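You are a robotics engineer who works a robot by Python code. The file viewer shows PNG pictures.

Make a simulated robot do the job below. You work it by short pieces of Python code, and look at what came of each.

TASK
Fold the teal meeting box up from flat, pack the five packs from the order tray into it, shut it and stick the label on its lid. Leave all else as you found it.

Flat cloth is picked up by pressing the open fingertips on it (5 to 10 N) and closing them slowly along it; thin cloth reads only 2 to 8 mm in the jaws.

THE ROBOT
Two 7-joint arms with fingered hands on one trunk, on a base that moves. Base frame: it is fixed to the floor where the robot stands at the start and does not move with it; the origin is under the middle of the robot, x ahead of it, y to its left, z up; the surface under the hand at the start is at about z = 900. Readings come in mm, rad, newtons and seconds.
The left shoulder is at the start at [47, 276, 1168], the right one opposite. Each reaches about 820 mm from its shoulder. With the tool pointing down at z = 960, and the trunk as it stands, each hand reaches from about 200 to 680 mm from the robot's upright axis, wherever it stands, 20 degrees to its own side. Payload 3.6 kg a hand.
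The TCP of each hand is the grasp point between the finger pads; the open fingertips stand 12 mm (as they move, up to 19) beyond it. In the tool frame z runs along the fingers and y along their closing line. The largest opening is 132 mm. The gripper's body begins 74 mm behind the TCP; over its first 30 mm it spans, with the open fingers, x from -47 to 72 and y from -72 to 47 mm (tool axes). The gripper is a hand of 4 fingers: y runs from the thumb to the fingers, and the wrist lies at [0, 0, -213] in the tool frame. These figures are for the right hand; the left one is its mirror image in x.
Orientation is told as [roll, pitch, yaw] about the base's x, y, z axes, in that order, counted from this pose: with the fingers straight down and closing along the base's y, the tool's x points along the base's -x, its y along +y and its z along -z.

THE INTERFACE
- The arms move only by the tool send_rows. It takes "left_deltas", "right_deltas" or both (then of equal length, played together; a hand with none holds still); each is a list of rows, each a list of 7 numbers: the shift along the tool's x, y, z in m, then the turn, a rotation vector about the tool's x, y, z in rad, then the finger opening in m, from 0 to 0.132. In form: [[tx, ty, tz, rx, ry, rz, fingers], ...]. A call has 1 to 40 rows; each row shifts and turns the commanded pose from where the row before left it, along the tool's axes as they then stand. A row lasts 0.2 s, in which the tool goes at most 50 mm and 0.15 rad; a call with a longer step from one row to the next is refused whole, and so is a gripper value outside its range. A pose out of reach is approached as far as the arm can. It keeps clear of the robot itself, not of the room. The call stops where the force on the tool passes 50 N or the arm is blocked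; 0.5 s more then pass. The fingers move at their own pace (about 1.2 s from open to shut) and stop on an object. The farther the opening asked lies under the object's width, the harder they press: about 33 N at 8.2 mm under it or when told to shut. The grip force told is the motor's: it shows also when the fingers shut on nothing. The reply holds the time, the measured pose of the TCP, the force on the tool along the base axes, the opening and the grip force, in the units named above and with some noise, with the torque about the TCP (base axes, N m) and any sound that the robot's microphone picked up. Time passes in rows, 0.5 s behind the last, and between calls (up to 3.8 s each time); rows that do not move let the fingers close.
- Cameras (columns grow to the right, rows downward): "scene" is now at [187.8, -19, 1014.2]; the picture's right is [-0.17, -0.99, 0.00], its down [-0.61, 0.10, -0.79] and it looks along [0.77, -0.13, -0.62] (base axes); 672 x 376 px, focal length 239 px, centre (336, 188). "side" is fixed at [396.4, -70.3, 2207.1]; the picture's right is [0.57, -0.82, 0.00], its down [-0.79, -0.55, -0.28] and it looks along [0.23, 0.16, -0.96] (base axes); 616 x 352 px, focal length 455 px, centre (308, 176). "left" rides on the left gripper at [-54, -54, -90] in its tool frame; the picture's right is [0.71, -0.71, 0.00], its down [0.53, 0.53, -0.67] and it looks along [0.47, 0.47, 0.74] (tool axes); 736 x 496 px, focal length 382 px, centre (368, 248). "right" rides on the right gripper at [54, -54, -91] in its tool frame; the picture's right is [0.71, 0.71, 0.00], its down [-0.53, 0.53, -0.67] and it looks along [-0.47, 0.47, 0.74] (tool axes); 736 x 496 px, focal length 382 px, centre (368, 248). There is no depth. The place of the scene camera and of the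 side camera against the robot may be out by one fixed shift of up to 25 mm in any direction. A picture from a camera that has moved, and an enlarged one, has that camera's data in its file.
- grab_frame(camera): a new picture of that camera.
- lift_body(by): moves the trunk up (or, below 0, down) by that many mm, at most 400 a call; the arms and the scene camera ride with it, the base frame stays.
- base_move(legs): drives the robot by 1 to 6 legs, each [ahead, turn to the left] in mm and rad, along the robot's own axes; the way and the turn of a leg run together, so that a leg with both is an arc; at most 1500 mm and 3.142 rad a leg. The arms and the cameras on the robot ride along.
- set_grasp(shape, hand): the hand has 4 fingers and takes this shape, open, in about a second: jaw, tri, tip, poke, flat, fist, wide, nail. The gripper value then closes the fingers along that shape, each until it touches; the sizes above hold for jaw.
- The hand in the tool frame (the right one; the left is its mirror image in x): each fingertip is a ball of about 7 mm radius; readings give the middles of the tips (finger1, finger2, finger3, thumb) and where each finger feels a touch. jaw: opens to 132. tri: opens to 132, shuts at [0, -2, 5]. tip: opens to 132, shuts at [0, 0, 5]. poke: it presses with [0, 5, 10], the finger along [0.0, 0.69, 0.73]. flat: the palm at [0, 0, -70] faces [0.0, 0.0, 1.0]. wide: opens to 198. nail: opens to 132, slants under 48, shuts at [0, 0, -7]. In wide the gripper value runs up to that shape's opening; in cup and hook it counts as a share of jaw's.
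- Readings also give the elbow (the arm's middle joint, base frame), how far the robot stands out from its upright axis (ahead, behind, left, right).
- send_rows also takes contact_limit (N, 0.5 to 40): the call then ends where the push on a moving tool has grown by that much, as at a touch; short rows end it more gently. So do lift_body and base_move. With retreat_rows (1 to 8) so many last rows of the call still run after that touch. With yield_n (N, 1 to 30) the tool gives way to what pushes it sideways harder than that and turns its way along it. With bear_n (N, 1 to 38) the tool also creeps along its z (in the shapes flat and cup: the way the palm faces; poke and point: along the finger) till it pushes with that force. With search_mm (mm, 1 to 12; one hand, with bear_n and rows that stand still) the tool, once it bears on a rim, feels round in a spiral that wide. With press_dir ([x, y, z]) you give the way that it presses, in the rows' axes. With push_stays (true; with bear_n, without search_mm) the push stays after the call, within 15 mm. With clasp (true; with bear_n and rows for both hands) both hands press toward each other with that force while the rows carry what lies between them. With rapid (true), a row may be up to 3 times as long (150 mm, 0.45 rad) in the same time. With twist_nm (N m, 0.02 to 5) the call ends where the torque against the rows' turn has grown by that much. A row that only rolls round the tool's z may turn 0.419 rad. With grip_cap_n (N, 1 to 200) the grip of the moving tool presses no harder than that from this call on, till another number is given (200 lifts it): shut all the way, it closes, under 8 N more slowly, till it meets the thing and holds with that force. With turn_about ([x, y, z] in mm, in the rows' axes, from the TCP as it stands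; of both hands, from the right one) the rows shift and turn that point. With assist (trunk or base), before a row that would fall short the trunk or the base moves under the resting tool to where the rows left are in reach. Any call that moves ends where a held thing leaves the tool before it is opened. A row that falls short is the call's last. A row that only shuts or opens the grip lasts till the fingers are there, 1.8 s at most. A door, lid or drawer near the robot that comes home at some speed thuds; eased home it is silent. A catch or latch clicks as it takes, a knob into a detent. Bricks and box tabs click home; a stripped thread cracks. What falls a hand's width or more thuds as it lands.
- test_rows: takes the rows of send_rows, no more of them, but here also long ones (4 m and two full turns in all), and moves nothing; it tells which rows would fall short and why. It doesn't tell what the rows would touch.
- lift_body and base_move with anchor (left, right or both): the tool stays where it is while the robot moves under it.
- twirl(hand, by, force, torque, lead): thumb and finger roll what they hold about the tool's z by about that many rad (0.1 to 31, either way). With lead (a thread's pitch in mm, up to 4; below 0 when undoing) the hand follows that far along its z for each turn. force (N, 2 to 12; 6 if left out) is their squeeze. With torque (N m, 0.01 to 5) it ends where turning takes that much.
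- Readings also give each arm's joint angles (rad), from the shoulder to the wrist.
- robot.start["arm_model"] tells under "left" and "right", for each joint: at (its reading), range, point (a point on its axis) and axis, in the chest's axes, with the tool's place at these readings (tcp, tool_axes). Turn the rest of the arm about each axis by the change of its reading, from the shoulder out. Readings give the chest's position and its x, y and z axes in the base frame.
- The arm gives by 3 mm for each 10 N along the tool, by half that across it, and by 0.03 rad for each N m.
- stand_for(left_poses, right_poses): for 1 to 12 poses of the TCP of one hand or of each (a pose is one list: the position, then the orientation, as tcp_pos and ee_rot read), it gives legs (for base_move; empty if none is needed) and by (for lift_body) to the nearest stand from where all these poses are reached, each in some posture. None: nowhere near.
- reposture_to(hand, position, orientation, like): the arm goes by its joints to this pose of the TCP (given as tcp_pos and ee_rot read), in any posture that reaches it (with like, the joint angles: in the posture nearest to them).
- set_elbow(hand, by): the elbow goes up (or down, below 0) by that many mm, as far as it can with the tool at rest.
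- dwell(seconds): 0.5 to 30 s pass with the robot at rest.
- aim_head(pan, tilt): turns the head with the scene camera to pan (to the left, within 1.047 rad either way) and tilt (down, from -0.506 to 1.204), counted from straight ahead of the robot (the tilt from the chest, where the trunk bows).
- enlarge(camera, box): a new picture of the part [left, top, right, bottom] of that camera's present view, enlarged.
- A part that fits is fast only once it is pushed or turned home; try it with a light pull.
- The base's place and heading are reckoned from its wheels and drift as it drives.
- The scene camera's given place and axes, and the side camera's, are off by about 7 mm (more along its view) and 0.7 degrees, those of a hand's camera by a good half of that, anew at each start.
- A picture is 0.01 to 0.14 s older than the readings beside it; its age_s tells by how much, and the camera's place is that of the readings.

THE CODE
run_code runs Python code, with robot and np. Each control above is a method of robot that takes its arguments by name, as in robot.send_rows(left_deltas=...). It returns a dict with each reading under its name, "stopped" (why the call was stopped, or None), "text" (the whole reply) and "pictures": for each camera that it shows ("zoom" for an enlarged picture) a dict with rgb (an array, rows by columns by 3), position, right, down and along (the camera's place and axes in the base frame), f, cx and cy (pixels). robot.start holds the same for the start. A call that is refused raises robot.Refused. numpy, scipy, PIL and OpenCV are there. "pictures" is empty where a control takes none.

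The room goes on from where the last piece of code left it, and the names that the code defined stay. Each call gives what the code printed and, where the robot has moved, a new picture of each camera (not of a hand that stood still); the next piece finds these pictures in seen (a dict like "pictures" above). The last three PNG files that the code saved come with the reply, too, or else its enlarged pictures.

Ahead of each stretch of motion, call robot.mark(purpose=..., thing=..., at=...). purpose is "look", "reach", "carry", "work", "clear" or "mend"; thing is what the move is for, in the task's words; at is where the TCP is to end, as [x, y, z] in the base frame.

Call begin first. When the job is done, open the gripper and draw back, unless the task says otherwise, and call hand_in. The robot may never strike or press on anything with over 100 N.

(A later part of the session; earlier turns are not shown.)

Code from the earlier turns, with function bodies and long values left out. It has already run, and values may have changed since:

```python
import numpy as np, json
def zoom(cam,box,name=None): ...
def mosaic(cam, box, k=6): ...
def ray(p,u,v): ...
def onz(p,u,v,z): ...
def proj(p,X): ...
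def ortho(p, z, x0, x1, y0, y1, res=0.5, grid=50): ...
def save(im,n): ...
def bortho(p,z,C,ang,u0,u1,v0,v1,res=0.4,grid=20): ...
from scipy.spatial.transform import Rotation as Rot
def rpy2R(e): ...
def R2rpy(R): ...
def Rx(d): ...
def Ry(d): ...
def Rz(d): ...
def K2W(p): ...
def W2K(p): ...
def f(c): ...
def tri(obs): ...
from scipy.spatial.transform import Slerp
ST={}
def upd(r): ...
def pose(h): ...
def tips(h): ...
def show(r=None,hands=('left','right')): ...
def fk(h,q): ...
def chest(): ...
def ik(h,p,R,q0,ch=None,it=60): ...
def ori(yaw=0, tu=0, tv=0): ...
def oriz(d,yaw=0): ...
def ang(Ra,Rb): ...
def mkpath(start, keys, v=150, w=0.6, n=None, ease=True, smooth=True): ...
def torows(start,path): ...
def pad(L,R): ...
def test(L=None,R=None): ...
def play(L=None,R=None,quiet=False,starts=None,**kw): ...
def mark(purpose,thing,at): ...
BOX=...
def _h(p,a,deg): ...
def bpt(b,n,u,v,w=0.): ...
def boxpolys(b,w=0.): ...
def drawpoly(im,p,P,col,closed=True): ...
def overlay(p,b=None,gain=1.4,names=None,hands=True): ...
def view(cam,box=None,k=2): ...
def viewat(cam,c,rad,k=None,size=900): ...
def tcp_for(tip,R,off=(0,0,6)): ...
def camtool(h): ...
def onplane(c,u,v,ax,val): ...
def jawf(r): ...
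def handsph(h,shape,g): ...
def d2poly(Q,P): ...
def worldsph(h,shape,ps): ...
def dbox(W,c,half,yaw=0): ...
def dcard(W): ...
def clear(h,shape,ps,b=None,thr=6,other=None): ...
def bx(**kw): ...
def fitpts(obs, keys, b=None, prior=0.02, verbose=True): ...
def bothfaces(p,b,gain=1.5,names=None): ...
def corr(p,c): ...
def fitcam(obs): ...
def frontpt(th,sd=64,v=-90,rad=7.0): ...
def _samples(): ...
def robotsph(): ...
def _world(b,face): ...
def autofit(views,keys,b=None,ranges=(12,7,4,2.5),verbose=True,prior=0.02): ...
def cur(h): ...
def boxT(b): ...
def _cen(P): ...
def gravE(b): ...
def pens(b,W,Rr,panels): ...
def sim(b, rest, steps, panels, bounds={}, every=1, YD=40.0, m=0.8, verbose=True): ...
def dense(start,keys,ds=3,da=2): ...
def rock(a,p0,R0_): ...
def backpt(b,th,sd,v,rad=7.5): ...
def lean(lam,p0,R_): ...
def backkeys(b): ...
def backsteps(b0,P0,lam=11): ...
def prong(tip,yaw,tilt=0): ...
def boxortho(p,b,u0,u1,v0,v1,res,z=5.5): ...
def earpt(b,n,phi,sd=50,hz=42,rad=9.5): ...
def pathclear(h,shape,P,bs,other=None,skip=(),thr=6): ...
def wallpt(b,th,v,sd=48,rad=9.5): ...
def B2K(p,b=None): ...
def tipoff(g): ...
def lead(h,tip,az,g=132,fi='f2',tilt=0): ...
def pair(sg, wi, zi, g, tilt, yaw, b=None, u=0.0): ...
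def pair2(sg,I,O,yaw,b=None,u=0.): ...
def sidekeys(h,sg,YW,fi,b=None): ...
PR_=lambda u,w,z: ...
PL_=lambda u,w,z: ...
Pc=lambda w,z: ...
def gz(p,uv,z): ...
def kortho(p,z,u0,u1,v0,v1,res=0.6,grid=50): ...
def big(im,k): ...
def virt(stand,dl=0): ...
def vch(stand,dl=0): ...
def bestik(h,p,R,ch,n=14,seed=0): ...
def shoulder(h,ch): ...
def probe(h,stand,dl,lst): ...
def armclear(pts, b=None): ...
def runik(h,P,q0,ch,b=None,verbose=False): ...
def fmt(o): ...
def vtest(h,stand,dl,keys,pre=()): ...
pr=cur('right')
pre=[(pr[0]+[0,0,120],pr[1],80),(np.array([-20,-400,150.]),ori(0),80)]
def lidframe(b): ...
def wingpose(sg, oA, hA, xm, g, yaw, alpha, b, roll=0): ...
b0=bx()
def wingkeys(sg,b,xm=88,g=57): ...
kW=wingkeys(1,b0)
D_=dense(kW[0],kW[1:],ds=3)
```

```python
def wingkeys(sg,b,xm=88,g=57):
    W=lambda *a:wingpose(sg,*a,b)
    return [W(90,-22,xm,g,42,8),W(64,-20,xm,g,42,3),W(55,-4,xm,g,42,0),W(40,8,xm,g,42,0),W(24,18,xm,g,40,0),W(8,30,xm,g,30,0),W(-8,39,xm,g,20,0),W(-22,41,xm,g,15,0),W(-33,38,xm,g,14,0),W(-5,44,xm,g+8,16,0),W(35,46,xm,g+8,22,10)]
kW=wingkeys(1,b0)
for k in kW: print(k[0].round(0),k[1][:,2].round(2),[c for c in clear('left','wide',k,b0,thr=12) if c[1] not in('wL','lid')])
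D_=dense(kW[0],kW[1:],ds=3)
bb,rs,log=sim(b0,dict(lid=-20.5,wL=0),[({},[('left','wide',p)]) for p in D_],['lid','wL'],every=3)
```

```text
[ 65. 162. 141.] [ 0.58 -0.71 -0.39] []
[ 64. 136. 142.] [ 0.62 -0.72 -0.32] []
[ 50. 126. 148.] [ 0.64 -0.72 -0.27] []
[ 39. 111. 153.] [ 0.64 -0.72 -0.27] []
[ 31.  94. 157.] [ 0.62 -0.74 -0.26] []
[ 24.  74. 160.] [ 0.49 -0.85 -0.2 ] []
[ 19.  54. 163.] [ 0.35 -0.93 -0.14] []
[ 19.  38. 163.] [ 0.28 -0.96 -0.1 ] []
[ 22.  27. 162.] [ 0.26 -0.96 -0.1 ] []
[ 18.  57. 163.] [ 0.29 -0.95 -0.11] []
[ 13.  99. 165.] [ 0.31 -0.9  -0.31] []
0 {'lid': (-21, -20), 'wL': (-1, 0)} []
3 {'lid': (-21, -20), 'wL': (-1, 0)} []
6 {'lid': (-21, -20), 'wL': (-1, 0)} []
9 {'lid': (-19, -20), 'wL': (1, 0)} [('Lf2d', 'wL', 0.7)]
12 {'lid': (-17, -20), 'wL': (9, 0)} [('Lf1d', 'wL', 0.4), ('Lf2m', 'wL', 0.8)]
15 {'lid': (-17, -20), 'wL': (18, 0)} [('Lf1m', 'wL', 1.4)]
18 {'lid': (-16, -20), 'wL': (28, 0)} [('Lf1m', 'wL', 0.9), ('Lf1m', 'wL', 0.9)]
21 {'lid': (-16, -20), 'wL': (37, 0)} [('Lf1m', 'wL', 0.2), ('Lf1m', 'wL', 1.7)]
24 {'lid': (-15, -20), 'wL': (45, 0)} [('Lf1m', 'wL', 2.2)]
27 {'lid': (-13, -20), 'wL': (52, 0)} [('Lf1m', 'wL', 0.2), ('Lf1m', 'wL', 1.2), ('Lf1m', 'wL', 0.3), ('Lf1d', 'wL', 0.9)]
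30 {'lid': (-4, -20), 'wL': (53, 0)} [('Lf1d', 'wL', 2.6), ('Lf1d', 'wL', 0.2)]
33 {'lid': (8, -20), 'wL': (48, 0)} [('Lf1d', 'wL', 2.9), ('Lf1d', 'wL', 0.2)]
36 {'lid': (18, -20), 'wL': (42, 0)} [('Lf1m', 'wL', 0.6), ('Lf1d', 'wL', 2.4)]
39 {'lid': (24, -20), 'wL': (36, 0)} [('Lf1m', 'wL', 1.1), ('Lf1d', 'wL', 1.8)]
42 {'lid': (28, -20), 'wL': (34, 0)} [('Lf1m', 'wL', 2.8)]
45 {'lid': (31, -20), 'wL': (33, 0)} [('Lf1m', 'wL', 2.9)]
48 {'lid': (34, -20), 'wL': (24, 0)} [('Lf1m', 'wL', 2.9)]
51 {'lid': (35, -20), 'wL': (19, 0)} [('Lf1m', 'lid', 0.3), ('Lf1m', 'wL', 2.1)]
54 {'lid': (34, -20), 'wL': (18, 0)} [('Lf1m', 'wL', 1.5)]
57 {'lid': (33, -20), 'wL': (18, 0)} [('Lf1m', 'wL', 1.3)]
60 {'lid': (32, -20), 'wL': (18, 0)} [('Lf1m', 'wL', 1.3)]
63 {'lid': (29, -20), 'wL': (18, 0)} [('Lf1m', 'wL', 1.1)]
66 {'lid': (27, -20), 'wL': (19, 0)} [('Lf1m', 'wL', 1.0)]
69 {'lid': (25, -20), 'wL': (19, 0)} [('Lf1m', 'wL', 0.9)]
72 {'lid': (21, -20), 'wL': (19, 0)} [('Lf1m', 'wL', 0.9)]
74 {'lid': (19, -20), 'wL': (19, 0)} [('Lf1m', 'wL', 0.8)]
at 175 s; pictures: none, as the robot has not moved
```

```python
def wingkeys(sg,b,xm=88,g=57):
    W=lambda *a:wingpose(sg,*a,b)
    return [W(90,-22,xm,g,46,5),W(64,-20,xm,g,46,0),W(56,0,xm,g,48,0),W(40,11,xm,g,54,0),W(22,22,xm,g,58,0),W(12,44,xm,g,45,0),W(-3,52,xm,g,26,0),W(-20,44,xm,g,16,0),W(-33,38,xm,g,14,0),W(-5,44,xm,g+8,16,0),W(35,46,xm,g+8,22,10)]
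kW=wingkeys(1,b0)
for k in kW: print(k[0].round(0),k[1][:,2].round(2),[c for c in clear('left','wide',k,b0,thr=15,other=('right','wide',pose('right')+(80,))) if c[1] not in('wL','lid')])
D_=dense(kW[0],kW[1:],ds=3)
bb,rs,log=sim(b0,dict(lid=-20.5,wL=0),[({},[('left','wide',p)]) for p in D_],['lid','wL'],every=3)
```

```text
[ 63. 163. 142.] [ 0.65 -0.67 -0.37] []
[ 62. 137. 142.] [ 0.69 -0.67 -0.29] []
[ 44. 128. 151.] [ 0.71 -0.64 -0.3 ] []
[ 32. 113. 156.] [ 0.76 -0.56 -0.33] []
[ 21.  95. 161.] [ 0.8  -0.5  -0.34] []
[  7.  82. 168.] [ 0.68 -0.68 -0.29] []
[  6.  61. 169.] [ 0.44 -0.88 -0.18] []
[ 16.  41. 164.] [ 0.29 -0.95 -0.11] []
[ 22.  27. 162.] [ 0.26 -0.96 -0.1 ] []
[ 18.  57. 163.] [ 0.29 -0.95 -0.11] []
[ 13.  99. 165.] [ 0.31 -0.9  -0.31] []
0 {'lid': (-21, -20), 'wL': (-1, 0)} []
3 {'lid': (-21, -20), 'wL': (-1, 0)} []
6 {'lid': (-21, -20), 'wL': (-1, 0)} []
9 {'lid': (-19, -20), 'wL': (1, 0)} [('Lf2d', 'wL', 0.7)]
12 {'lid': (-16, -20), 'wL': (8, 0)} [('Lf1d', 'wL', 0.2), ('Lf2m', 'wL', 1.0)]
15 {'lid': (-16, -20), 'wL': (18, 0)} [('Lf1m', 'wL', 1.6)]
18 {'lid': (-16, -20), 'wL': (29, 0)} [('Lf1m', 'wL', 1.0), ('Lf1m', 'wL', 1.1)]
21 {'lid': (-16, -20), 'wL': (41, 0)} [('Lf1m', 'wL', 2.4)]
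24 {'lid': (-15, -20), 'wL': (51, 0)} [('Lf1m', 'wL', 1.3), ('Lf1m', 'wL', 1.2)]
27 {'lid': (-16, -20), 'wL': (61, 3)} [('Lf1m', 'wL', 0.5), ('Lf1m', 'wL', 2.5)]
30 {'lid': (-16, -20), 'wL': (68, 10)} [('Lf1m', 'wL', 2.0), ('Lf1d', 'wL', 0.8)]
33 {'lid': (-13, -20), 'wL': (75, 17)} [('Lf1d', 'wL', 0.6), ('Lf1d', 'wL', 1.6), ('Lf1T', 'wL', 2.6)]
36 {'lid': (-12, -20), 'wL': (84, 26)} [('Lf1T', 'wL', 4.4)]
39 {'lid': (-13, -20), 'wL': (91, 33)} [('Lf1T', 'wL', 1.6), ('Lf2T', 'wL', 3.2)]
42 {'lid': (-19, -20), 'wL': (97, 39)} [('Lf1T', 'wL', 0.9), ('Lf2T', 'wL', 2.5)]
45 {'lid': (-22, -20), 'wL': (101, 43)} [('Lf1T', 'wL', 2.4), ('Lf2T', 'wL', 0.5)]
48 {'lid': (-24, -20), 'wL': (107, 49)} [('Lf1T', 'wL', 2.8)]
51 {'lid': (-36, -20), 'wL': (111, 53)} [('LthT', 'wL', 9.0)]
54 {'lid': (-54, -20), 'wL': (119, 61)} [('LthT', 'wL', 5.1)]
57 {'lid': (-61, -20), 'wL': (132, 74)} [('LthT', 'wL', 4.2)]
60 {'lid': (-62, -20), 'wL': (134, 76)} [('LthT', 'wL', 2.3)]
63 {'lid': (-61, -20), 'wL': (124, 76)} [('LthT', 'wL', 1.9)]
66 {'lid': (-54, -20), 'wL': (109, 76)} [('LthT', 'wL', 1.4)]
69 {'lid': (-44, -20), 'wL': (94, 76)} []
72 {'lid': (-43, -20), 'wL': (93, 76)} []
75 {'lid': (-42, -20), 'wL': (92, 76)} []
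78 {'lid': (-41, -20), 'wL': (91, 76)} []
81 {'lid': (-41, -20), 'wL': (90, 76)} []
83 {'lid': (-40, -20), 'wL': (90, 76)} []
at 175 s; pictures: none, as the robot has not moved
```

```python
def wingkeys(sg,b,xm=86):
    W=lambda o,h,g,y,a=0:wingpose(sg,o,h,xm,g,y,a,b)
    return [W(90,-22,60,46,5),W(64,-20,60,46),W(56,0,60,48),W(40,12,60,54),W(24,26,62,54),W(14,46,72,34),W(3,52,82,12),W(-12,46,82,4),W(-24,41,66,4),W(-34,37,50,6),W(-8,42,70,8),W(30,46,72,20,10)]
kW=wingkeys(1,b0)
for k in kW: print(k[0].round(0),k[1][:,2].round(2),[c for c in clear('left','wide',k,b0,thr=25,other=('right','wide',pose('right')+(80,))) if c[1] not in('wL','lid')])
for off in([0,0,0],[4,0,0],[-4,0,0]):
    D_=dense(kW[0],kW[1:],ds=3); print(off)
    bb,rs,log=sim(b0,dict(lid=-20.5,wL=0),[({},[('left','wide',(p[0]+off,p[1],p[2]))]) for p in D_],['lid','wL'],every=4 if off==[0,0,0] else 8)
```

```text
[ 63. 163. 140.] [ 0.65 -0.67 -0.37] []
[ 62. 137. 140.] [ 0.69 -0.67 -0.29] []
[ 44. 129. 148.] [ 0.71 -0.64 -0.3 ] []
[ 31. 114. 154.] [ 0.76 -0.56 -0.33] []
[ 19.  98. 160.] [ 0.76 -0.56 -0.33] []
[ 11.  84. 164.] [ 0.55 -0.81 -0.23] []
[ 16.  64. 162.] [ 0.23 -0.97 -0.08] []
[ 23.  45. 159.] [ 0.11 -0.99 -0.03] [('wrist', 'CARD', 19.1)]
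[ 23.  32. 159.] [ 0.11 -0.99 -0.03] []
[ 22.  23. 160.] [ 0.14 -0.99 -0.04] []
[ 22.  50. 159.] [ 0.17 -0.98 -0.06] []
[ 15.  94. 163.] [ 0.28 -0.91 -0.29] []
[0, 0, 0]
0 {'lid': (-21, -20), 'wL': (-1, 0)} []
4 {'lid': (-21, -20), 'wL': (-1, 0)} []
8 {'lid': (-20, -20), 'wL': (0, 0)} [('Lf2d', 'wL', 0.9)]
12 {'lid': (-16, -20), 'wL': (7, 0)} [('Lf2m', 'wL', 1.3)]
16 {'lid': (-15, -20), 'wL': (19, 0)} [('Lf1m', 'wL', 0.8), ('Lf2m', 'wL', 0.8)]
20 {'lid': (-15, -20), 'wL': (35, 0)} [('Lf1m', 'wL', 2.2)]
24 {'lid': (-15, -20), 'wL': (49, 0)} [('Lf1m', 'wL', 2.6)]
28 {'lid': (-14, -20), 'wL': (60, 2)} [('Lf1m', 'wL', 0.7), ('Lf1m', 'wL', 2.0)]
32 {'lid': (-11, -20), 'wL': (66, 8)} [('Lf1d', 'wL', 1.7), ('Lf1d', 'wL', 1.1), ('Lf1d', 'wL', 0.5)]
36 {'lid': (2, -20), 'wL': (66, 8)} [('Lf1d', 'wL', 0.6), ('Lf1T', 'wL', 3.9)]
40 {'lid': (17, -20), 'wL': (55, 8)} [('Lf1d', 'wL', 0.6), ('Lf1T', 'wL', 3.3)]
44 {'lid': (25, -20), 'wL': (39, 8)} [('Lf1d', 'wL', 0.2), ('Lf1d', 'wL', 0.4), ('Lf1d', 'wL', 0.6), ('Lf1d', 'wL', 0.9), ('Lf1T', 'wL', 1.1)]
48 {'lid': (29, -20), 'wL': (31, 8)} [('Lf1T', 'lid', 0.4), ('Lf1d', 'wL', 0.1), ('Lf1d', 'wL', 0.5), ('Lf1d', 'wL', 0.9), ('Lf1T', 'wL', 1.2)]
52 {'lid': (31, -20), 'wL': (27, 8)} [('Lf1d', 'lid', 0.3), ('Lf1d', 'lid', 0.7), ('Lf1d', 'wL', 0.1), ('Lf1d', 'wL', 1.1), ('Lf1d', 'wL', 0.7)]
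56 {'lid': (32, -20), 'wL': (25, 8)} [('Lf1d', 'lid', 0.8), ('Lf1d', 'lid', 0.5), ('Lf1d', 'wL', 1.1), ('Lf1d', 'wL', 0.5)]
60 {'lid': (31, -20), 'wL': (24, 8)} [('Lf1m', 'lid', 0.5), ('Lf1m', 'wL', 0.5), ('Lf1m', 'wL', 0.5)]
64 {'lid': (33, -20), 'wL': (23, 8)} [('Lf1m', 'wL', 3.1)]
68 {'lid': (32, -20), 'wL': (23, 8)} [('Lf1m', 'wL', 1.5)]
72 {'lid': (29, -20), 'wL': (23, 8)} [('Lf1m', 'wL', 1.3)]
76 {'lid': (27, -20), 'wL': (22, 8)} [('Lf1d', 'wL', 1.2)]
80 {'lid': (23, -20), 'wL': (22, 8)} [('Lf1m', 'wL', 1.0)]
84 {'lid': (21, -20), 'wL': (23, 8)} [('Lf1m', 'wL', 0.9)]
88 {'lid': (18, -20), 'wL': (23, 8)} [('Lf1d', 'wL', 0.9)]
89 {'lid': (18, -20), 'wL': (23, 8)} [('Lf1d', 'wL', 0.8)]
[4, 0, 0]
0 {'lid': (-21, -20), 'wL': (-1, 0)} []
8 {'lid': (-21, -20), 'wL': (-1, 0)} []
16 {'lid': (-15, -20), 'wL': (18, 0)} [('Lf1m', 'wL', 2.2)]
24 {'lid': (-15, -20), 'wL': (48, 0)} [('Lf1m', 'wL', 1.2), ('Lf1m', 'wL', 1.3)]
32 {'lid': (-9, -20), 'wL': (63, 5)} [('Lf1d', 'wL', 2.8), ('Lf1d', 'wL', 0.5)]
40 {'lid': (15, -20), 'wL': (49, 5)} [('Lf1d', 'wL', 0.2), ('Lf1d', 'wL', 0.3), ('Lf1d', 'wL', 0.4), ('Lf1d', 'wL', 0.5), ('Lf1d', 'wL', 0.6), ('Lf1d', 'wL', 0.7), ('Lf1T', 'wL', 0.7)]
48 {'lid': (26, -20), 'wL': (31, 5)} [('Lf1T', 'lid', 0.2), ('Lf1d', 'wL', 0.2), ('Lf1d', 'wL', 0.3), ('Lf1d', 'wL', 0.4), ('Lf1d', 'wL', 0.5), ('Lf1d', 'wL', 0.6), ('Lf1T', 'wL', 0.7)]
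56 {'lid': (29, -20), 'wL': (23, 5)} [('Lf1d', 'lid', 0.9), ('Lf1d', 'wL', 0.6), ('Lf1d', 'wL', 1.3)]
64 {'lid': (30, -20), 'wL': (22, 5)} [('Lf1m', 'wL', 3.0)]
72 {'lid': (27, -20), 'wL': (21, 5)} [('Lf1m', 'wL', 1.2)]
80 {'lid': (22, -20), 'wL': (21, 5)} [('Lf1m', 'wL', 1.0)]
88 {'lid': (17, -20), 'wL': (22, 5)} [('Lf1m', 'wL', 0.7)]
89 {'lid': (16, -20), 'wL': (22, 5)} [('Lf1m', 'wL', 0.3), ('Lf1d', 'wL', 0.5)]
[-4, 0, 0]
0 {'lid': (-21, -20), 'wL': (-1, 0)} []
8 {'lid': (-19, -20), 'wL': (2, 0)} [('Lf2d', 'wL', 1.0)]
16 {'lid': (-14, -20), 'wL': (22, 0)} [('Lf1d', 'wL', 1.5)]
24 {'lid': (-14, -20), 'wL': (50, 0)} [('Lf1m', 'wL', 2.5)]
32 {'lid': (-11, -20), 'wL': (68, 10)} [('Lf1d', 'wL', 0.1), ('Lf1d', 'wL', 0.3), ('Lf1d', 'wL', 0.4), ('Lf1d', 'wL', 0.6), ('Lf1d', 'wL', 0.7), ('Lf1d', 'wL', 0.9), ('Lf1T', 'wL', 1.0)]
40 {'lid': (14, -20), 'wL': (68, 10)} [('Lf1T', 'wL', 5.7)]
48 {'lid': (32, -20), 'wL': (31, 10)} [('Lf1T', 'lid', 0.7), ('Lf1d', 'wL', 0.1), ('Lf1d', 'wL', 0.9), ('Lf1T', 'wL', 1.7)]
56 {'lid': (35, -20), 'wL': (26, 10)} [('Lf1d', 'lid', 0.5), ('Lf1d', 'lid', 0.9), ('Lf1d', 'wL', 0.8), ('Lf1d', 'wL', 0.9)]
64 {'lid': (35, -20), 'wL': (25, 10)} [('Lf1m', 'wL', 3.1)]
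72 {'lid': (32, -20), 'wL': (24, 10)} [('Lf1d', 'lid', 0.7), ('Lf1d', 'wL', 0.7)]
80 {'lid': (26, -20), 'wL': (23, 10)} [('Lf1d', 'wL', 1.2)]
88 {'lid': (21, -20), 'wL': (24, 10)} [('Lf1d', 'wL', 0.9)]
89 {'lid': (20, -20), 'wL': (24, 10)} [('Lf1d', 'wL', 0.9)]
at 175 s; pictures: none, as the robot has not moved
```

```python
def wingarc(sg,lam0,b,tab,xl=62):
    # tab: wing angle, lid give (deg, + forward), depth of touch, opening, yaw
    K_=[]
    for ph,dl_,d,g,y in tab:
        a=np.radians(ph); o=d*np.cos(a)+9.65*np.sin(a); hh=d*np.sin(a)-9.65*np.cos(a); s_=(g/2+7)*np.sqrt(2)
        K_.append(wingpose(sg,o,hh,xl+s_/2,g,y,0,dict(b,lid=lam0+dl_)))
    return K_
TAB=[(0,0,56,60,22),(15,6,56,60,22),(30,12,56,60,22),(45,14,55,60,22),(60,14,54,62,20),(75,13,53,68,15),(90,11,52,76,8),(105,8,51,78,4),(118,4,50,72,4),(130,2,49,60,5),(141,2,49,50,6)]
kW=[wingpose(1,90,-28,88,60,24,5,b0),wingpose(1,60,-26,88,60,22,0,b0)]+wingarc(1,-20.5,b0,TAB)
kWo=[wingpose(1,-8,43,88,68,8,0,b0),wingpose(1,30,46,90,70,20,10,b0)]
for k in kW: print(k[0].round(0),k[1][:,2].round(2),[c for c in clear('left','wide',k,b0,thr=25,other=('right','wide',pose('right')+(80,))) if c[1] not in('wL','lid')])
for off in([0,0,0],[4,0,0],[-4,0,0],[0,4,0],[0,-4,0]):
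    D_=dense(kW[1],kW[2:]+kWo,ds=3); print(off)
    bb,rs,log=sim(b0,dict(lid=-20.5,wL=0),[({},[('left','wide',(p[0]+off,p[1],p[2]))]) for p in D_],['lid','wL'],every=4 if off==[0,0,0] else 12)
```

```text
[ 77. 157. 136.] [ 0.37 -0.9  -0.24] [('wrist', 'CARD', -9.7)]
[ 76. 126. 136.] [ 0.38 -0.91 -0.15] [('wrist', 'CARD', -13.0)]
[ 62. 121. 143.] [ 0.38 -0.91 -0.15] [('wrist', 'CARD', 3.5)]
[ 40. 121. 154.] [ 0.4  -0.91 -0.11] []
[ 18. 117. 161.] [ 0.41 -0.91 -0.08] []
[  3. 109. 164.] [ 0.41 -0.91 -0.06] []
[ -5.  97. 166.] [ 0.38 -0.92 -0.06] []
[ -6.  83. 169.] [ 0.29 -0.95 -0.05] []
[ -1.  67. 172.] [ 0.18 -0.98 -0.03] []
[  6.  52. 172.] [ 0.11 -0.99 -0.02] [('f3T', 'tuck', 15.1)]
[ 14.  41. 169.] [ 0.11 -0.99 -0.02] [('f3d', 'tuck', 16.0)]
[ 16.  32. 164.] [ 0.12 -0.99 -0.03] [('f3d', 'tuck', 21.9)]
[ 17.  24. 160.] [ 0.14 -0.99 -0.04] []
[0, 0, 0]
0 {'lid': (-21, -20), 'wL': (-1, 0)} []
4 {'lid': (-18, -20), 'wL': (2, 0)} [('Lf2d', 'wL', 0.7)]
8 {'lid': (-16, -20), 'wL': (9, 0)} [('Lf1d', 'wL', 0.3), ('Lf2d', 'wL', 0.7)]
12 {'lid': (-13, -20), 'wL': (15, 0)} [('Lf1d', 'wL', 0.5), ('Lf2d', 'wL', 0.7)]
16 {'lid': (-11, -20), 'wL': (22, 0)} [('Lf1d', 'wL', 0.8), ('Lf2d', 'wL', 0.5)]
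20 {'lid': (-8, -20), 'wL': (28, 0)} [('Lf1d', 'wL', 0.8), ('Lf2d', 'wL', 0.7)]
24 {'lid': (-7, -20), 'wL': (37, 0)} [('Lf1d', 'wL', 1.8), ('Lf2d', 'wL', 0.1)]
28 {'lid': (-3, -20), 'wL': (46, 0)} [('Lf1d', 'wL', 0.3), ('Lf1T', 'wL', 2.1)]
32 {'lid': (5, -20), 'wL': (52, 0)} [('Lf1T', 'wL', 3.2)]
36 {'lid': (19, -20), 'wL': (52, 0)} [('Lf1T', 'wL', 3.6)]
40 {'lid': (31, -20), 'wL': (39, 0)} [('Lf1T', 'wL', 3.2)]
44 {'lid': (35, -20), 'wL': (25, 0)} [('Lf1T', 'lid', 0.4), ('Lf1d', 'wL', 0.1), ('Lf1d', 'wL', 0.2), ('Lf1d', 'wL', 0.3), ('Lf1d', 'wL', 0.3), ('Lf1d', 'wL', 0.4), ('Lf1d', 'wL', 0.5), ('Lf1T', 'wL', 0.6)]
48 {'lid': (35, -20), 'wL': (22, 0)} [('Lf1d', 'wL', 0.6), ('Lf1d', 'wL', 0.5), ('Lf1d', 'wL', 0.3)]
52 {'lid': (33, -20), 'wL': (18, 0)} [('Lf1d', 'lid', 0.6), ('Lf1m', 'wL', 0.3), ('Lf1d', 'wL', 0.6)]
56 {'lid': (34, -20), 'wL': (18, 0)} [('Lf1m', 'wL', 2.9)]
60 {'lid': (36, -20), 'wL': (18, 0)} [('Lf1m', 'wL', 1.7)]
64 {'lid': (32, -20), 'wL': (17, 0)} [('Lf1m', 'wL', 1.4)]
68 {'lid': (29, -20), 'wL': (17, 0)} [('Lf1m', 'wL', 1.2)]
72 {'lid': (26, -20), 'wL': (18, 0)} [('Lf1m', 'wL', 1.1)]
76 {'lid': (23, -20), 'wL': (18, 0)} [('Lf1m', 'wL', 0.9)]
80 {'lid': (21, -20), 'wL': (18, 0)} [('Lf1m', 'wL', 1.0)]
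82 {'lid': (20, -20), 'wL': (19, 0)} [('Lf1m', 'wL', 0.9)]
[4, 0, 0]
0 {'lid': (-21, -20), 'wL': (-1, 0)} []
12 {'lid': (-13, -20), 'wL': (13, 0)} [('Lf1d', 'wL', 0.4), ('Lf2d', 'wL', 0.4), ('Lf2d', 'wL', 0.3)]
24 {'lid': (-7, -20), 'wL': (35, 0)} [('Lf1d', 'wL', 1.5), ('Lf2d', 'wL', 0.2)]
36 {'lid': (20, -20), 'wL': (46, 0)} [('Lf1T', 'wL', 3.2)]
48 {'lid': (33, -20), 'wL': (23, 0)} [('Lf1d', 'wL', 0.1), ('Lf1d', 'wL', 0.2)]
60 {'lid': (33, -20), 'wL': (18, 0)} [('Lf1m', 'wL', 1.7)]
72 {'lid': (23, -20), 'wL': (17, 0)} [('Lf1m', 'wL', 1.0)]
82 {'lid': (18, -20), 'wL': (18, 0)} [('Lf1m', 'wL', 0.8)]
[-4, 0, 0]
0 {'lid': (-21, -20), 'wL': (-1, 0)} []
12 {'lid': (-13, -20), 'wL': (18, 0)} [('Lf1d', 'wL', 0.7), ('Lf2d', 'wL', 0.6)]
24 {'lid': (-7, -20), 'wL': (40, 0)} [('Lf1d', 'wL', 1.5), ('Lf1T', 'wL', 0.5)]
36 {'lid': (-4, -20), 'wL': (74, 16)} [('Lf1T', 'wL', 2.9)]
48 {'lid': (-13, -20), 'wL': (104, 46)} [('Lf3T', 'lid', 0.2), ('Lf1T', 'wL', 2.4), ('Lf2T', 'wL', 0.5)]
60 {'lid': (-15, -20), 'wL': (142, 86)} [('LthT', 'lid', 2.1), ('Lf2T', 'wL', 1.8)]
72 {'lid': (-20, -20), 'wL': (103, 86)} []
82 {'lid': (-21, -20), 'wL': (100, 86)} []
[0, 4, 0]
0 {'lid': (-21, -20), 'wL': (-1, 0)} []
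12 {'lid': (-13, -20), 'wL': (13, 0)} [('Lf1d', 'wL', 0.2), ('Lf1d', 'wL', 0.2), ('Lf2d', 'wL', 0.8)]
24 {'lid': (-7, -20), 'wL': (35, 0)} [('Lf1d', 'wL', 1.6), ('Lf2d', 'wL', 0.1)]
36 {'lid': (-2, -20), 'wL': (67, 9)} [('Lf1T', 'wL', 3.1)]
48 {'lid': (-15, -20), 'wL': (100, 42)} [('Lf1T', 'wL', 2.9)]
60 {'lid': (-18, -20), 'wL': (136, 80)} [('LthT', 'lid', 2.6), ('Lf2T', 'wL', 1.8)]
72 {'lid': (-21, -20), 'wL': (97, 80)} []
82 {'lid': (-21, -20), 'wL': (95, 80)} []
[0, -4, 0]
0 {'lid': (-21, -20), 'wL': (-1, 0)} []
12 {'lid': (-13, -20), 'wL': (18, 0)} [('Lf1d', 'wL', 0.7), ('Lf2d', 'wL', 0.5)]
24 {'lid': (-7, -20), 'wL': (40, 0)} [('Lf1d', 'wL', 1.5), ('Lf1d', 'wL', 0.5)]
36 {'lid': (25, -20), 'wL': (47, 0)} [('Lf1T', 'wL', 3.5)]
48 {'lid': (36, -20), 'wL': (21, 0)} [('Lf1d', 'wL', 1.1), ('Lf1d', 'wL', 0.5)]
60 {'lid': (37, -20), 'wL': (18, 0)} [('Lf1m', 'wL', 1.7)]
72 {'lid': (27, -20), 'wL': (17, 0)} [('Lf1m', 'wL', 1.1)]
82 {'lid': (22, -20), 'wL': (18, 0)} [('Lf1m', 'wL', 1.0)]
at 175 s; pictures: none, as the robot has not moved
```

```python
TAB=[(0,0,57,60,42),(15,5,57,60,42),(30,10,57,60,40),(45,13,57,60,34),(60,14,57,62,26),(75,13,56,68,17),(90,11,54,76,9),(105,8,52,78,5),(118,4,50,72,5),(130,1,49,60,5),(140,0,49,51,6)]
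kW=[wingpose(1,92,-24,88,60,44,8,b0),wingpose(1,62,-26,88,60,42,2,b0)]+wingarc(1,-20.5,b0,TAB,xl=61)
kWo=[wingpose(1,-8,43,88,68,8,0,b0),wingpose(1,30,46,90,70,20,10,b0)]
oth=('right','wide',pose('right')+(80,))
for k in kW: print(k[0].round(0),k[1][:,2].round(2),[c for c in clear('left','wide',k,b0,thr=25,other=oth) if c[1] not in('wL','lid')])
for off in([0,0,0],[3,-2,0]):
    D_=dense(kW[1],kW[2:]+kWo,ds=3); print(off)
    bb,rs,log=sim(b0,dict(lid=-20.5,wL=0),[({},[('left','wide',(p[0]+off,p[1],p[2]))]) for p in D_],['lid','wL'],every=8)
p,R,g=cur('left'); p=pose('left')[0]
Rup=Ry(12)@Rx(0)@Ry(-20)@R
kA=[(p+[0,0,4],R,42,60),(p+[-2,1,45],R,46),(p+[-4,4,82],Rup,50),(np.array([-62,112,135.]),Slerp([0,1],Rot.from_matrix([Rup,kW[0][1]]))(0.5).as_matrix(),60),(np.array([0,160,140.]),kW[0][1],60),kW[0],kW[1]]
LA=mkpath(cur('left'),kA,v=150)
for i,ps in enumerate(LA): print(i,ps[0].round(0),ps[1][:,2].round(2),round(ps[2]),clear('left','wide',ps,b0,thr=6,other=oth))
q,o=runik('left',LA+kW[2:],ST['left_joint angles'],chest(),None); print(fmt(o))
test(LA+mkpath(kW[1],kW[2:],v=80))
```

```text
[ 67. 165. 141.] [ 0.6  -0.69 -0.4 ] []
[ 70. 135. 139.] [ 0.63 -0.72 -0.3 ] []
[ 55. 129. 145.] [ 0.64 -0.72 -0.27] []
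[ 35. 129. 154.] [ 0.66 -0.72 -0.22] []
[ 14. 124. 161.] [ 0.66 -0.74 -0.15] []
[ -1. 114. 164.] [ 0.58 -0.81 -0.1 ] []
[-10. 101. 166.] [ 0.47 -0.88 -0.07] []
[-10.  85. 168.] [ 0.33 -0.94 -0.05] []
[ -3.  68. 171.] [ 0.19 -0.98 -0.03] []
[  5.  52. 171.] [ 0.13 -0.99 -0.02] [('f3T', 'tuck', 16.6)]
[ 13.  42. 168.] [ 0.12 -0.99 -0.03] [('f3d', 'tuck', 17.2)]
[ 17.  32. 163.] [ 0.12 -0.99 -0.03] [('f3d', 'tuck', 23.5)]
[ 19.  25. 159.] [ 0.14 -0.99 -0.04] []
[0, 0, 0]
0 {'lid': (-20, -20), 'wL': (-1, 0)} [('Lf2m', 'wL', 0.4), ('Lf2d', 'wL', 0.2)]
8 {'lid': (-15, -20), 'wL': (13, 0)} [('Lf1d', 'wL', 0.6), ('Lf2m', 'wL', 0.7)]
16 {'lid': (-9, -20), 'wL': (24, 0)} [('Lf1d', 'wL', 0.3), ('Lf1d', 'wL', 0.2), ('Lf2d', 'wL', 1.1)]
24 {'lid': (-7, -20), 'wL': (40, 0)} [('Lf1d', 'wL', 0.6), ('Lf1d', 'wL', 0.5), ('Lf2d', 'wL', 0.8)]
32 {'lid': (-5, -20), 'wL': (60, 2)} [('Lf1T', 'wL', 2.8)]
40 {'lid': (-5, -20), 'wL': (82, 24)} [('Lf1T', 'wL', 3.0)]
48 {'lid': (-14, -20), 'wL': (102, 44)} [('Lf3T', 'lid', 0.4), ('Lf1T', 'wL', 3.5), ('Lf3T', 'wL', 0.4)]
56 {'lid': (-19, -20), 'wL': (125, 67)} [('Lf3T', 'lid', 0.9), ('Lf1T', 'wL', 2.4), ('Lf2T', 'wL', 0.7)]
64 {'lid': (-22, -20), 'wL': (129, 83)} [('Lf1T', 'wL', 1.3)]
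72 {'lid': (-22, -20), 'wL': (101, 83)} []
80 {'lid': (-22, -20), 'wL': (98, 83)} []
83 {'lid': (-22, -20), 'wL': (98, 83)} []
[3, -2, 0]
0 {'lid': (-20, -20), 'wL': (-1, 0)} [('Lf2m', 'wL', 0.9)]
8 {'lid': (-14, -20), 'wL': (13, 0)} [('Lf1d', 'wL', 0.6), ('Lf2m', 'wL', 0.6)]
16 {'lid': (-10, -20), 'wL': (25, 0)} [('Lf1d', 'wL', 0.5), ('Lf1d', 'wL', 0.4), ('Lf2d', 'wL', 0.7)]
24 {'lid': (-7, -20), 'wL': (40, 0)} [('Lf1d', 'wL', 1.2), ('Lf2d', 'wL', 0.8)]
32 {'lid': (-3, -20), 'wL': (60, 2)} [('Lf1T', 'wL', 3.1)]
40 {'lid': (-3, -20), 'wL': (84, 26)} [('Lf1T', 'wL', 3.4)]
48 {'lid': (-15, -20), 'wL': (105, 47)} [('Lf3T', 'lid', 0.1), ('Lf1T', 'wL', 3.1), ('Lf3T', 'wL', 0.1)]
56 {'lid': (-20, -20), 'wL': (128, 70)} [('Lf3T', 'lid', 0.7), ('Lf1T', 'wL', 3.2)]
64 {'lid': (-23, -20), 'wL': (132, 84)} [('Lf3T', 'lid', 0.2), ('Lf1T', 'wL', 1.3)]
72 {'lid': (-24, -20), 'wL': (103, 84)} [('Lf2T', 'wL', 0.1)]
80 {'lid': (-24, -20), 'wL': (100, 84)} []
83 {'lid': (-24, -20), 'wL': (99, 84)} []
0 [-80.  50.  18.] [-0.33 -0.   -0.94] 11 [('f1T', 'floor', 4.5), ('f2T', 'floor', 4.0), ('f3T', 'floor', -1.8), ('thT', 'floor', -1.1), ('f1T', 'eFL', -4.1), ('f2T', 'eFL', 2.3), ('thT', 'eFL', 5.9), ('f3T', 'eBL', 2.4), ('thT', 'eBL', -4.2), ('palm', 'eBL', 1.6), ('f1T', 'sL', -6.9), ('f2T', 'sL', 5.1), ('f3T', 'sL', 5.2), ('thT', 'sL', -7.0), ('palm', 'sL', -0.6), ('palm', 'pL', -3.1), ('f1T', 'iL', -0.6), ('f2T', 'iL', -1.2), ('f3T', 'iL', -1.1), ('thT', 'iL', -0.7), ('palm', 'iL', -1.8), ('f3T', 'counter', 1.0), ('thT', 'counter', 1.2)]
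1 [-80.  50.  24.] [-0.33 -0.   -0.94] 32 [('f3T', 'floor', 1.6), ('f1T', 'eFL', 3.8), ('thT', 'eBL', 3.7), ('f1T', 'sL', 1.0), ('thT', 'sL', 0.9), ('palm', 'sL', 5.1), ('palm', 'pL', 2.9), ('palm', 'iL', 4.2), ('f3T', 'counter', 4.4), ('thT', 'counter', 4.8)]
2 [-81.  50.  40.] [-0.33 -0.   -0.94] 44 [('f1T', 'sL', 5.5), ('thT', 'sL', 5.3)]
3 [-82.  51.  74.] [-0.32 -0.   -0.95] 46 []
4 [-84.  54. 104.] [-0.21 -0.   -0.98] 50 []
5 [-84.  58. 113.] [-0.17 -0.09 -0.98] 51 []
6 [-82.  66. 120.] [-0.13 -0.18 -0.98] 53 []
7 [-79.  75. 125.] [-0.08 -0.27 -0.96] 54 []
8 [-75.  86. 129.] [-0.02 -0.35 -0.94] 56 []
9 [-70.  96. 132.] [ 0.04 -0.42 -0.9 ] 57 []
10 [-65. 106. 134.] [ 0.1  -0.49 -0.86] 59 []
11 [-60. 115. 135.] [ 0.17 -0.55 -0.82] 60 []
12 [-54. 123. 137.] [ 0.24 -0.6  -0.76] 60 []
13 [-47. 132. 138.] [ 0.31 -0.64 -0.7 ] 60 []
14 [-39. 141. 138.] [ 0.38 -0.67 -0.64] 60 []
15 [-29. 148. 139.] [ 0.45 -0.69 -0.57] 60 []
16 [-17. 155. 140.] [ 0.52 -0.69 -0.49] 60 []
17 [ -3. 159. 140.] [ 0.59 -0.69 -0.42] 60 []
18 [ 24. 162. 140.] [ 0.6  -0.69 -0.4 ] 60 []
19 [ 59. 165. 141.] [ 0.6  -0.69 -0.4 ] 60 []
20 [ 69. 154. 140.] [ 0.62 -0.7  -0.35] 60 []
21 [ 70. 135. 139.] [ 0.63 -0.72 -0.3 ] 60 [('f1d', 'wL', 4.2), ('f2d', 'wL', 1.9)]
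{'err': 0.0, 'ea': 0.0, 'marg': 0.23, 'j': 6, 'at': [-84.0, 54.0, 104.0], 'card': 37, 'lid': 999, 'ez': 161}
TEST every row is in reach
left fingertips at the last pose, as now bent (base frame): [[496.0, 9.0, 1049.0], [505.0, 11.0, 1065.0], [521.0, 9.0, 1058.0], [514.0, 10.0, 1042.0]]
at 175 s; pictures: scene, side
```

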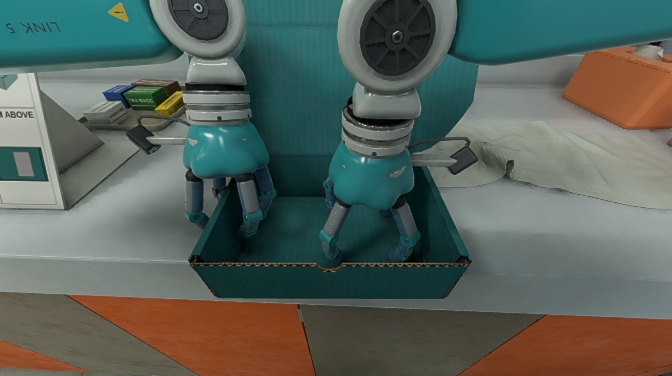

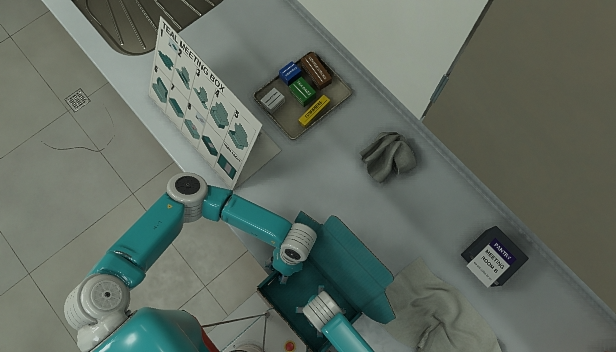

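```python
p,R,g=cur('left'); pm=pose('left')[0]
LA2=[(pm+[0,0,-1],R,25),(pm+[0,0,3],R,42)]+LA[2:18]
mark('reach','teal meeting box',kW[1][0])
r=play(LA2,grip_cap_n=200); show(hands=['right'])
q=ST['left_joint angles']; ch=chest(); 
q,o=runik('left',LA[18:]+kW[2:],q,ch,None,verbose=True)
```

```text
t 178.9 stopped: None
  > right_touch: [[48.2, -0.8, 12.0], [0.6, 47.9, 12.7], [-47.6, -1.0, 13.7], -]
  > left joints allow a turn about the tool's z of: [6.283, -0.873]
  > heard: click, click
L p [ -3.8 161.6 136.5] z [ 0.59 -0.68 -0.43] y [-0.09 -0.58  0.81] F [-0.1 -0.   0.2] g 59.4 0.0 wide q [ 0.04  1.11 -0.39  2.13 -1.76  0.46  2.25] elb [-366.  470.  249.]
   tips [[-30.5, 142.4, 119.8], [-4.5, 136.1, 164.0], [28.2, 174.1, 148.6], [2.4, 179.7, 105.1]]
R p [ -70.7 -102.4   15. ] z [-0.  0. -1.] y [-0.73  0.68  0.  ] F [ 0.6 -3.8 21.9] g 79.7 0.0 wide q [ 1.16  0.34 -1.44  1.67  1.16 -1.41 -0.82] elb [ -92. -385.  284.]
   tips [[-102.3, -136.3, 10.2], [-105.3, -70.4, 10.5], [-39.7, -68.2, 10.1], [-36.7, -134.0, 9.4]]
[ 24. 162. 140.] [ 0.12  1.07 -0.41  2.04 -1.69  0.46  2.19] [-350.  461.  242.] 0.0 111 999
[ 59. 165. 141.] [ 0.23  1.02 -0.44  1.92 -1.62  0.5   2.12] [-322.  451.  237.] 0.0 80 999
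[ 69. 154. 140.] [ 0.24  0.96 -0.44  1.88 -1.58  0.48  2.03] [-318.  440.  223.] 0.0 69 999
[ 70. 135. 139.] [ 0.24  0.91 -0.46  1.88 -1.6   0.43  2.02] [-316.  429.  209.] 0.0 68 999
[ 55. 129. 145.] [ 0.19  0.92 -0.46  1.95 -1.66  0.38  2.07] [-329.  432.  207.] 0.0 85 999
[ 35. 129. 154.] [ 0.11  0.93 -0.43  2.03 -1.67  0.31  2.  ] [-351.  437.  207.] 0.0 105 999
[ 14. 124. 161.] [ 0.04  0.93 -0.42  2.07 -1.48  0.27  1.72] [-369.  438.  204.] 0.0 117 999
[ -1. 114. 164.] [-0.    0.84 -0.33  2.04 -1.24  0.43  1.39] [-381.  421.  183.] 0.0 113 999
[-10. 101. 166.] [ 0.02  0.78 -0.29  1.98 -1.12  0.62  1.25] [-373.  407.  170.] 0.0 97 999
[-10.  85. 168.] [ 0.11  0.74 -0.31  1.88 -1.03  0.79  1.19] [-346.  398.  166.] 0.0 71 999
[ -3.  68. 171.] [ 0.22  0.7  -0.35  1.76 -0.96  0.93  1.18] [-313.  385.  166.] 0.0 46 999
[  5.  52. 171.] [ 0.3   0.67 -0.39  1.68 -0.93  0.99  1.2 ] [-289.  374.  167.] 0.0 37 999
[ 13.  42. 168.] [ 0.33  0.66 -0.43  1.65 -0.93  0.98  1.26] [-278.  368.  168.] 0.0 39 999
[ 17.  32. 163.] [ 0.35  0.64 -0.45  1.62 -0.94  0.96  1.31] [-272.  363.  168.] 0.0 44 999
[ 19.  25. 159.] [ 0.36  0.63 -0.47  1.63 -0.96  0.93  1.33] [-271.  361.  166.] 0.0 50 999
at 179 s; pictures: scene, left, side
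```

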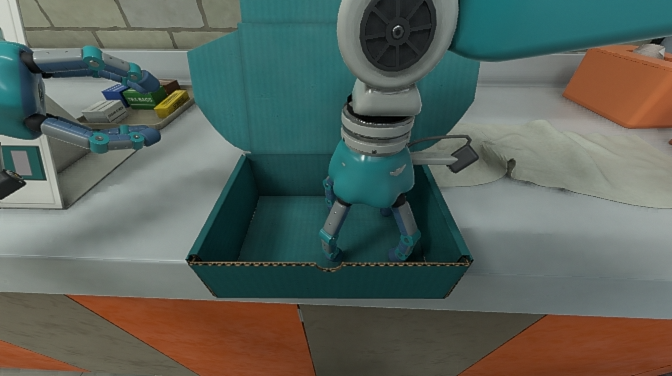

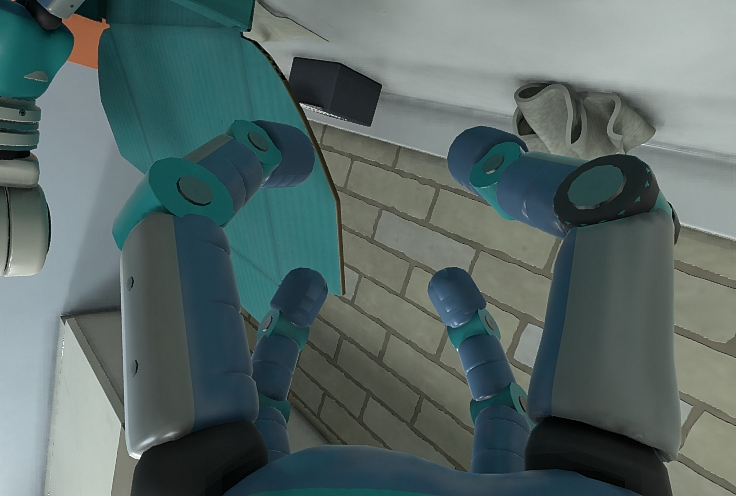

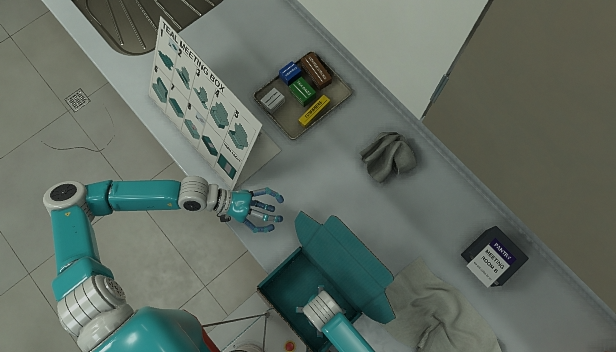

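```python
A=view('scene',[150,0,510,320],3.5); B=view('side',[240,195,410,352],6); C_=view('left',[60,0,420,330],2.5)
b2=autofit([A,B],['u','v','yaw','front','back','lid','tuck','wL','wR'],BOX)
print(b2)
save(overlay(A,b2 if isinstance(b2,dict) else BOX,gain=1.7),'a.png'); save(np.clip(B['rgb']*1.9,0,255).astype(np.uint8),'b.png'); save(np.clip(view('scene',[175,140,300,305],6)['rgb']*2.6,0,255).astype(np.uint8),'c.png')
```

```text
{'u': (-77.6, 0.7), 'v': (-62.7, 0.4), 'yaw': (2.3, 0.2), 'front': (85.9, 0.6), 'back': (85.8, 0.9), 'lid': (-19.9, 1.1), 'tuck': (0.3, 1.5), 'wL': (-1.2, 1.7), 'wR': (12.4, 1.9)} n 299 med 0.32
{'u': -77.6, 'v': -62.7, 'yaw': 2.3, 'z': 3.3, 'front': 85.9, 'back': 85.8, 'lid': -19.9, 'tuck': 0.3, 'wL': -1.2, 'wR': 12.4, 'eFL': 90, 'eFR': 90, 'eBL': 90, 'eBR': 90, 'sL': 90, 'sR': 90, 'pL': 88, 'pR': 88, 'iL': 92, 'iR': 92, 'pitch': 0.0}
at 179 s; pictures: a.png, b.png, c.png
```

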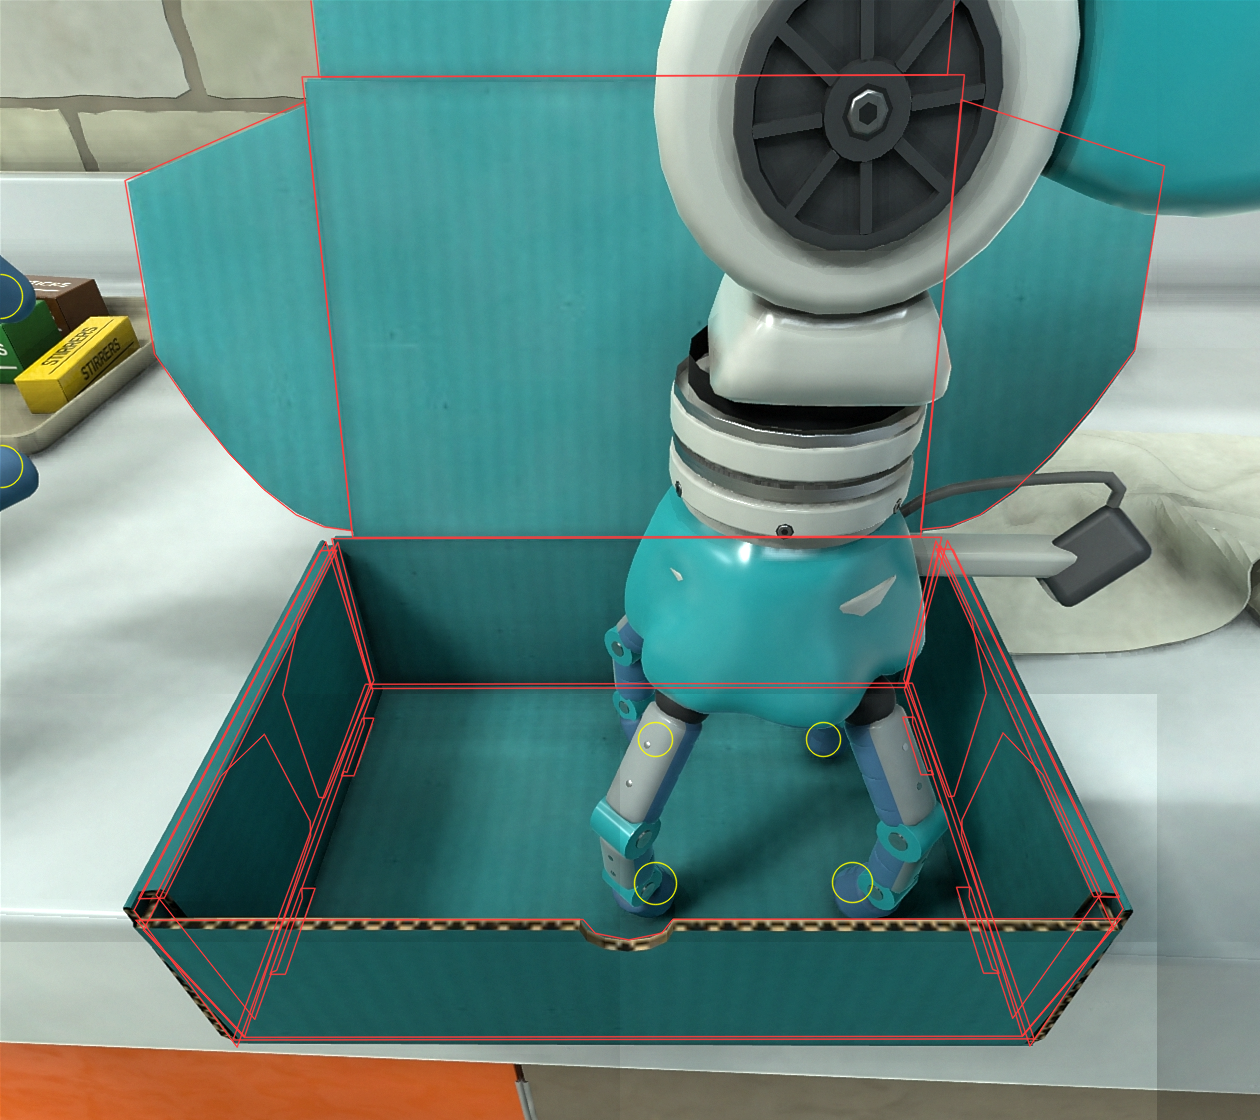

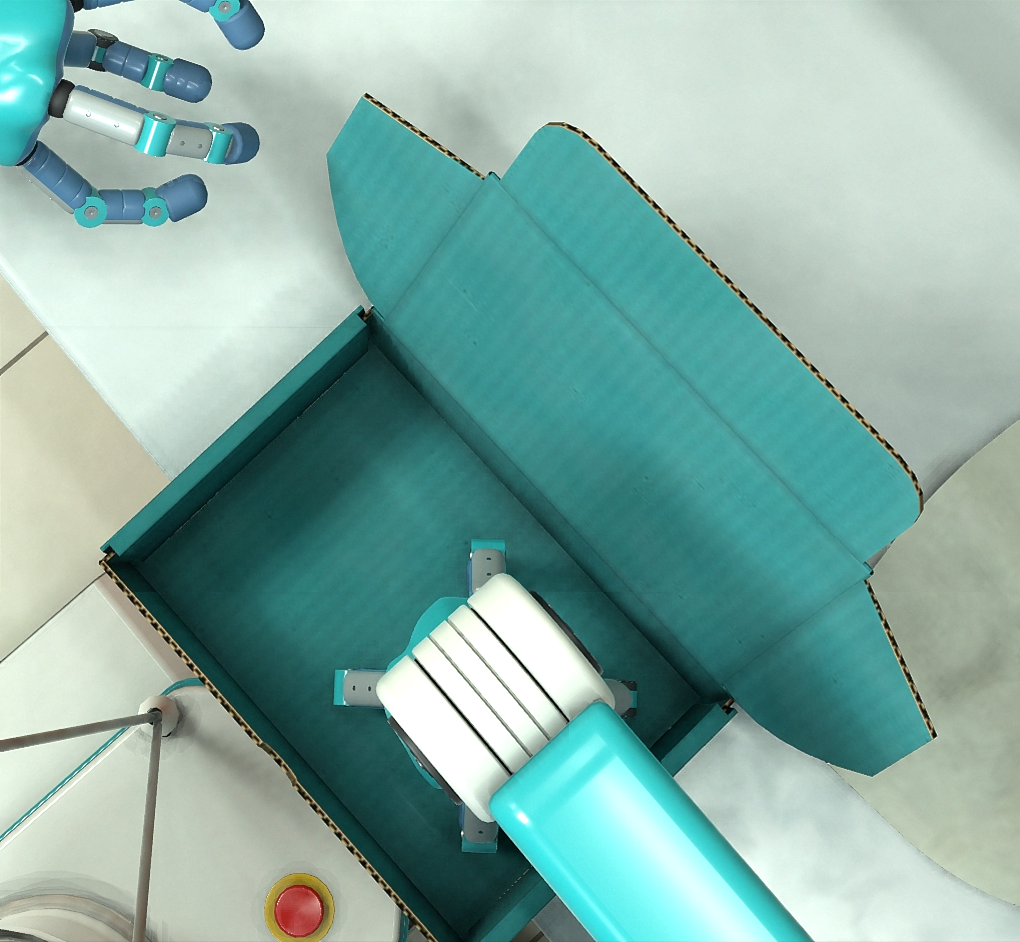

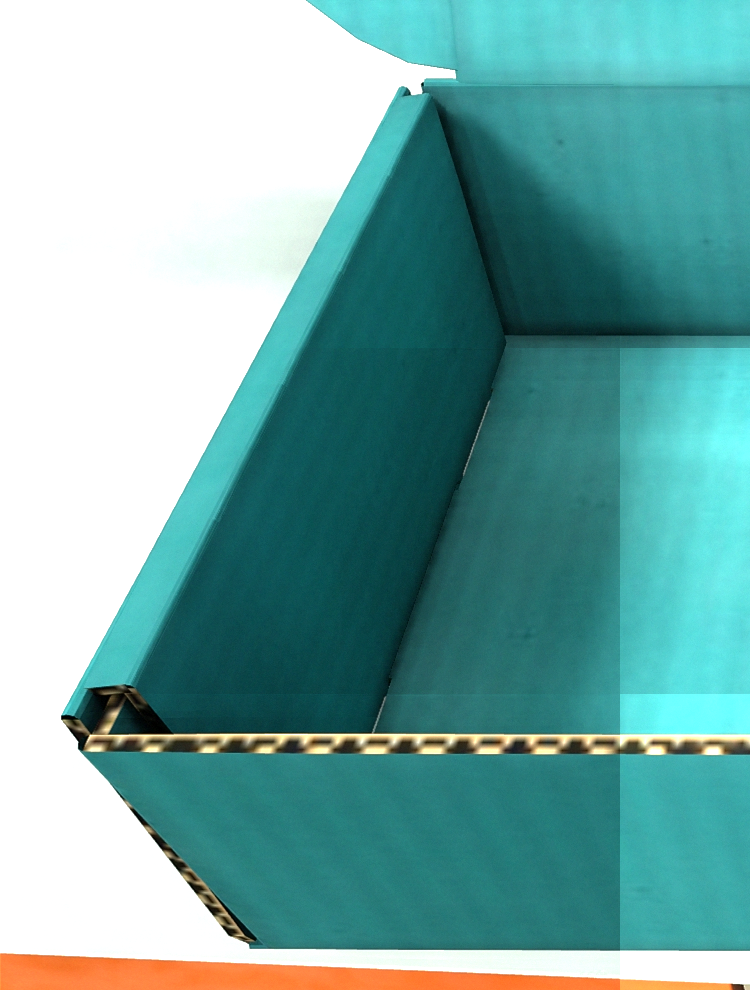

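```python
BOX.update(b2); BOX['sL']=88.7; b0=bx()
kW=[wingpose(1,92,-24,88,60,44,8,b0),wingpose(1,62,-26,88,60,42,2,b0)]+wingarc(1,BOX['lid'],b0,TAB,xl=61)
keys=[kW[0]+(130,),kW[1]+(90,)]+[k+(70,) for k in kW[2:9]]
L=mkpath(cur('left'),keys,v=100); print(len(L))
mark('work','teal meeting box',kW[8][0])
r=play(L)
A=view('scene',[150,0,510,320],3.5); B=view('side',[240,195,410,352],6)
b2=autofit([A,B],['u','v','yaw','back','lid','tuck','wL'],bx(lid=BOX['lid']+11,wL=90))
save(overlay(A,b2,gain=1.5),'a.png'); save(overlay(B,b2,gain=1.6),'b.png')
```

```text
15
t 182.4 stopped: None
  > left_touch: [[-50.0, 4.3, 11.7], -, -, -]
  > right_touch: [[47.8, -0.2, 11.8], [-0.4, 47.6, 13.0], [-49.1, -0.5, 11.4], -]
  > left joints allow a turn about the tool's z of: [4.363, -3.316]
L p [ -2.9  69.4 169.6] z [ 0.19 -0.98 -0.03] y [-0.52 -0.12  0.85] F [ 1.6  3.2 -0.3] g 76.4 0.0 wide q [ 0.21  0.69 -0.33  1.76 -0.97  0.96  1.18] elb [-311.  383.  163.]
   tips [[-42.6, 57.8, 143.5], [-24.4, 59.3, 207.0], [34.3, 70.8, 193.1], [21.7, 69.5, 132.0]]
{'u': (-77.0, 0.4), 'v': (-62.8, 0.4), 'yaw': (2.2, 0.2), 'back': (90.5, 0.8), 'lid': (-9.7, 1.2), 'tuck': (26.7, 3.7), 'wL': (87.7, 0.7)} n 272 med 0.46
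at 183 s; pictures: scene, left, side, a.png, b.png
```

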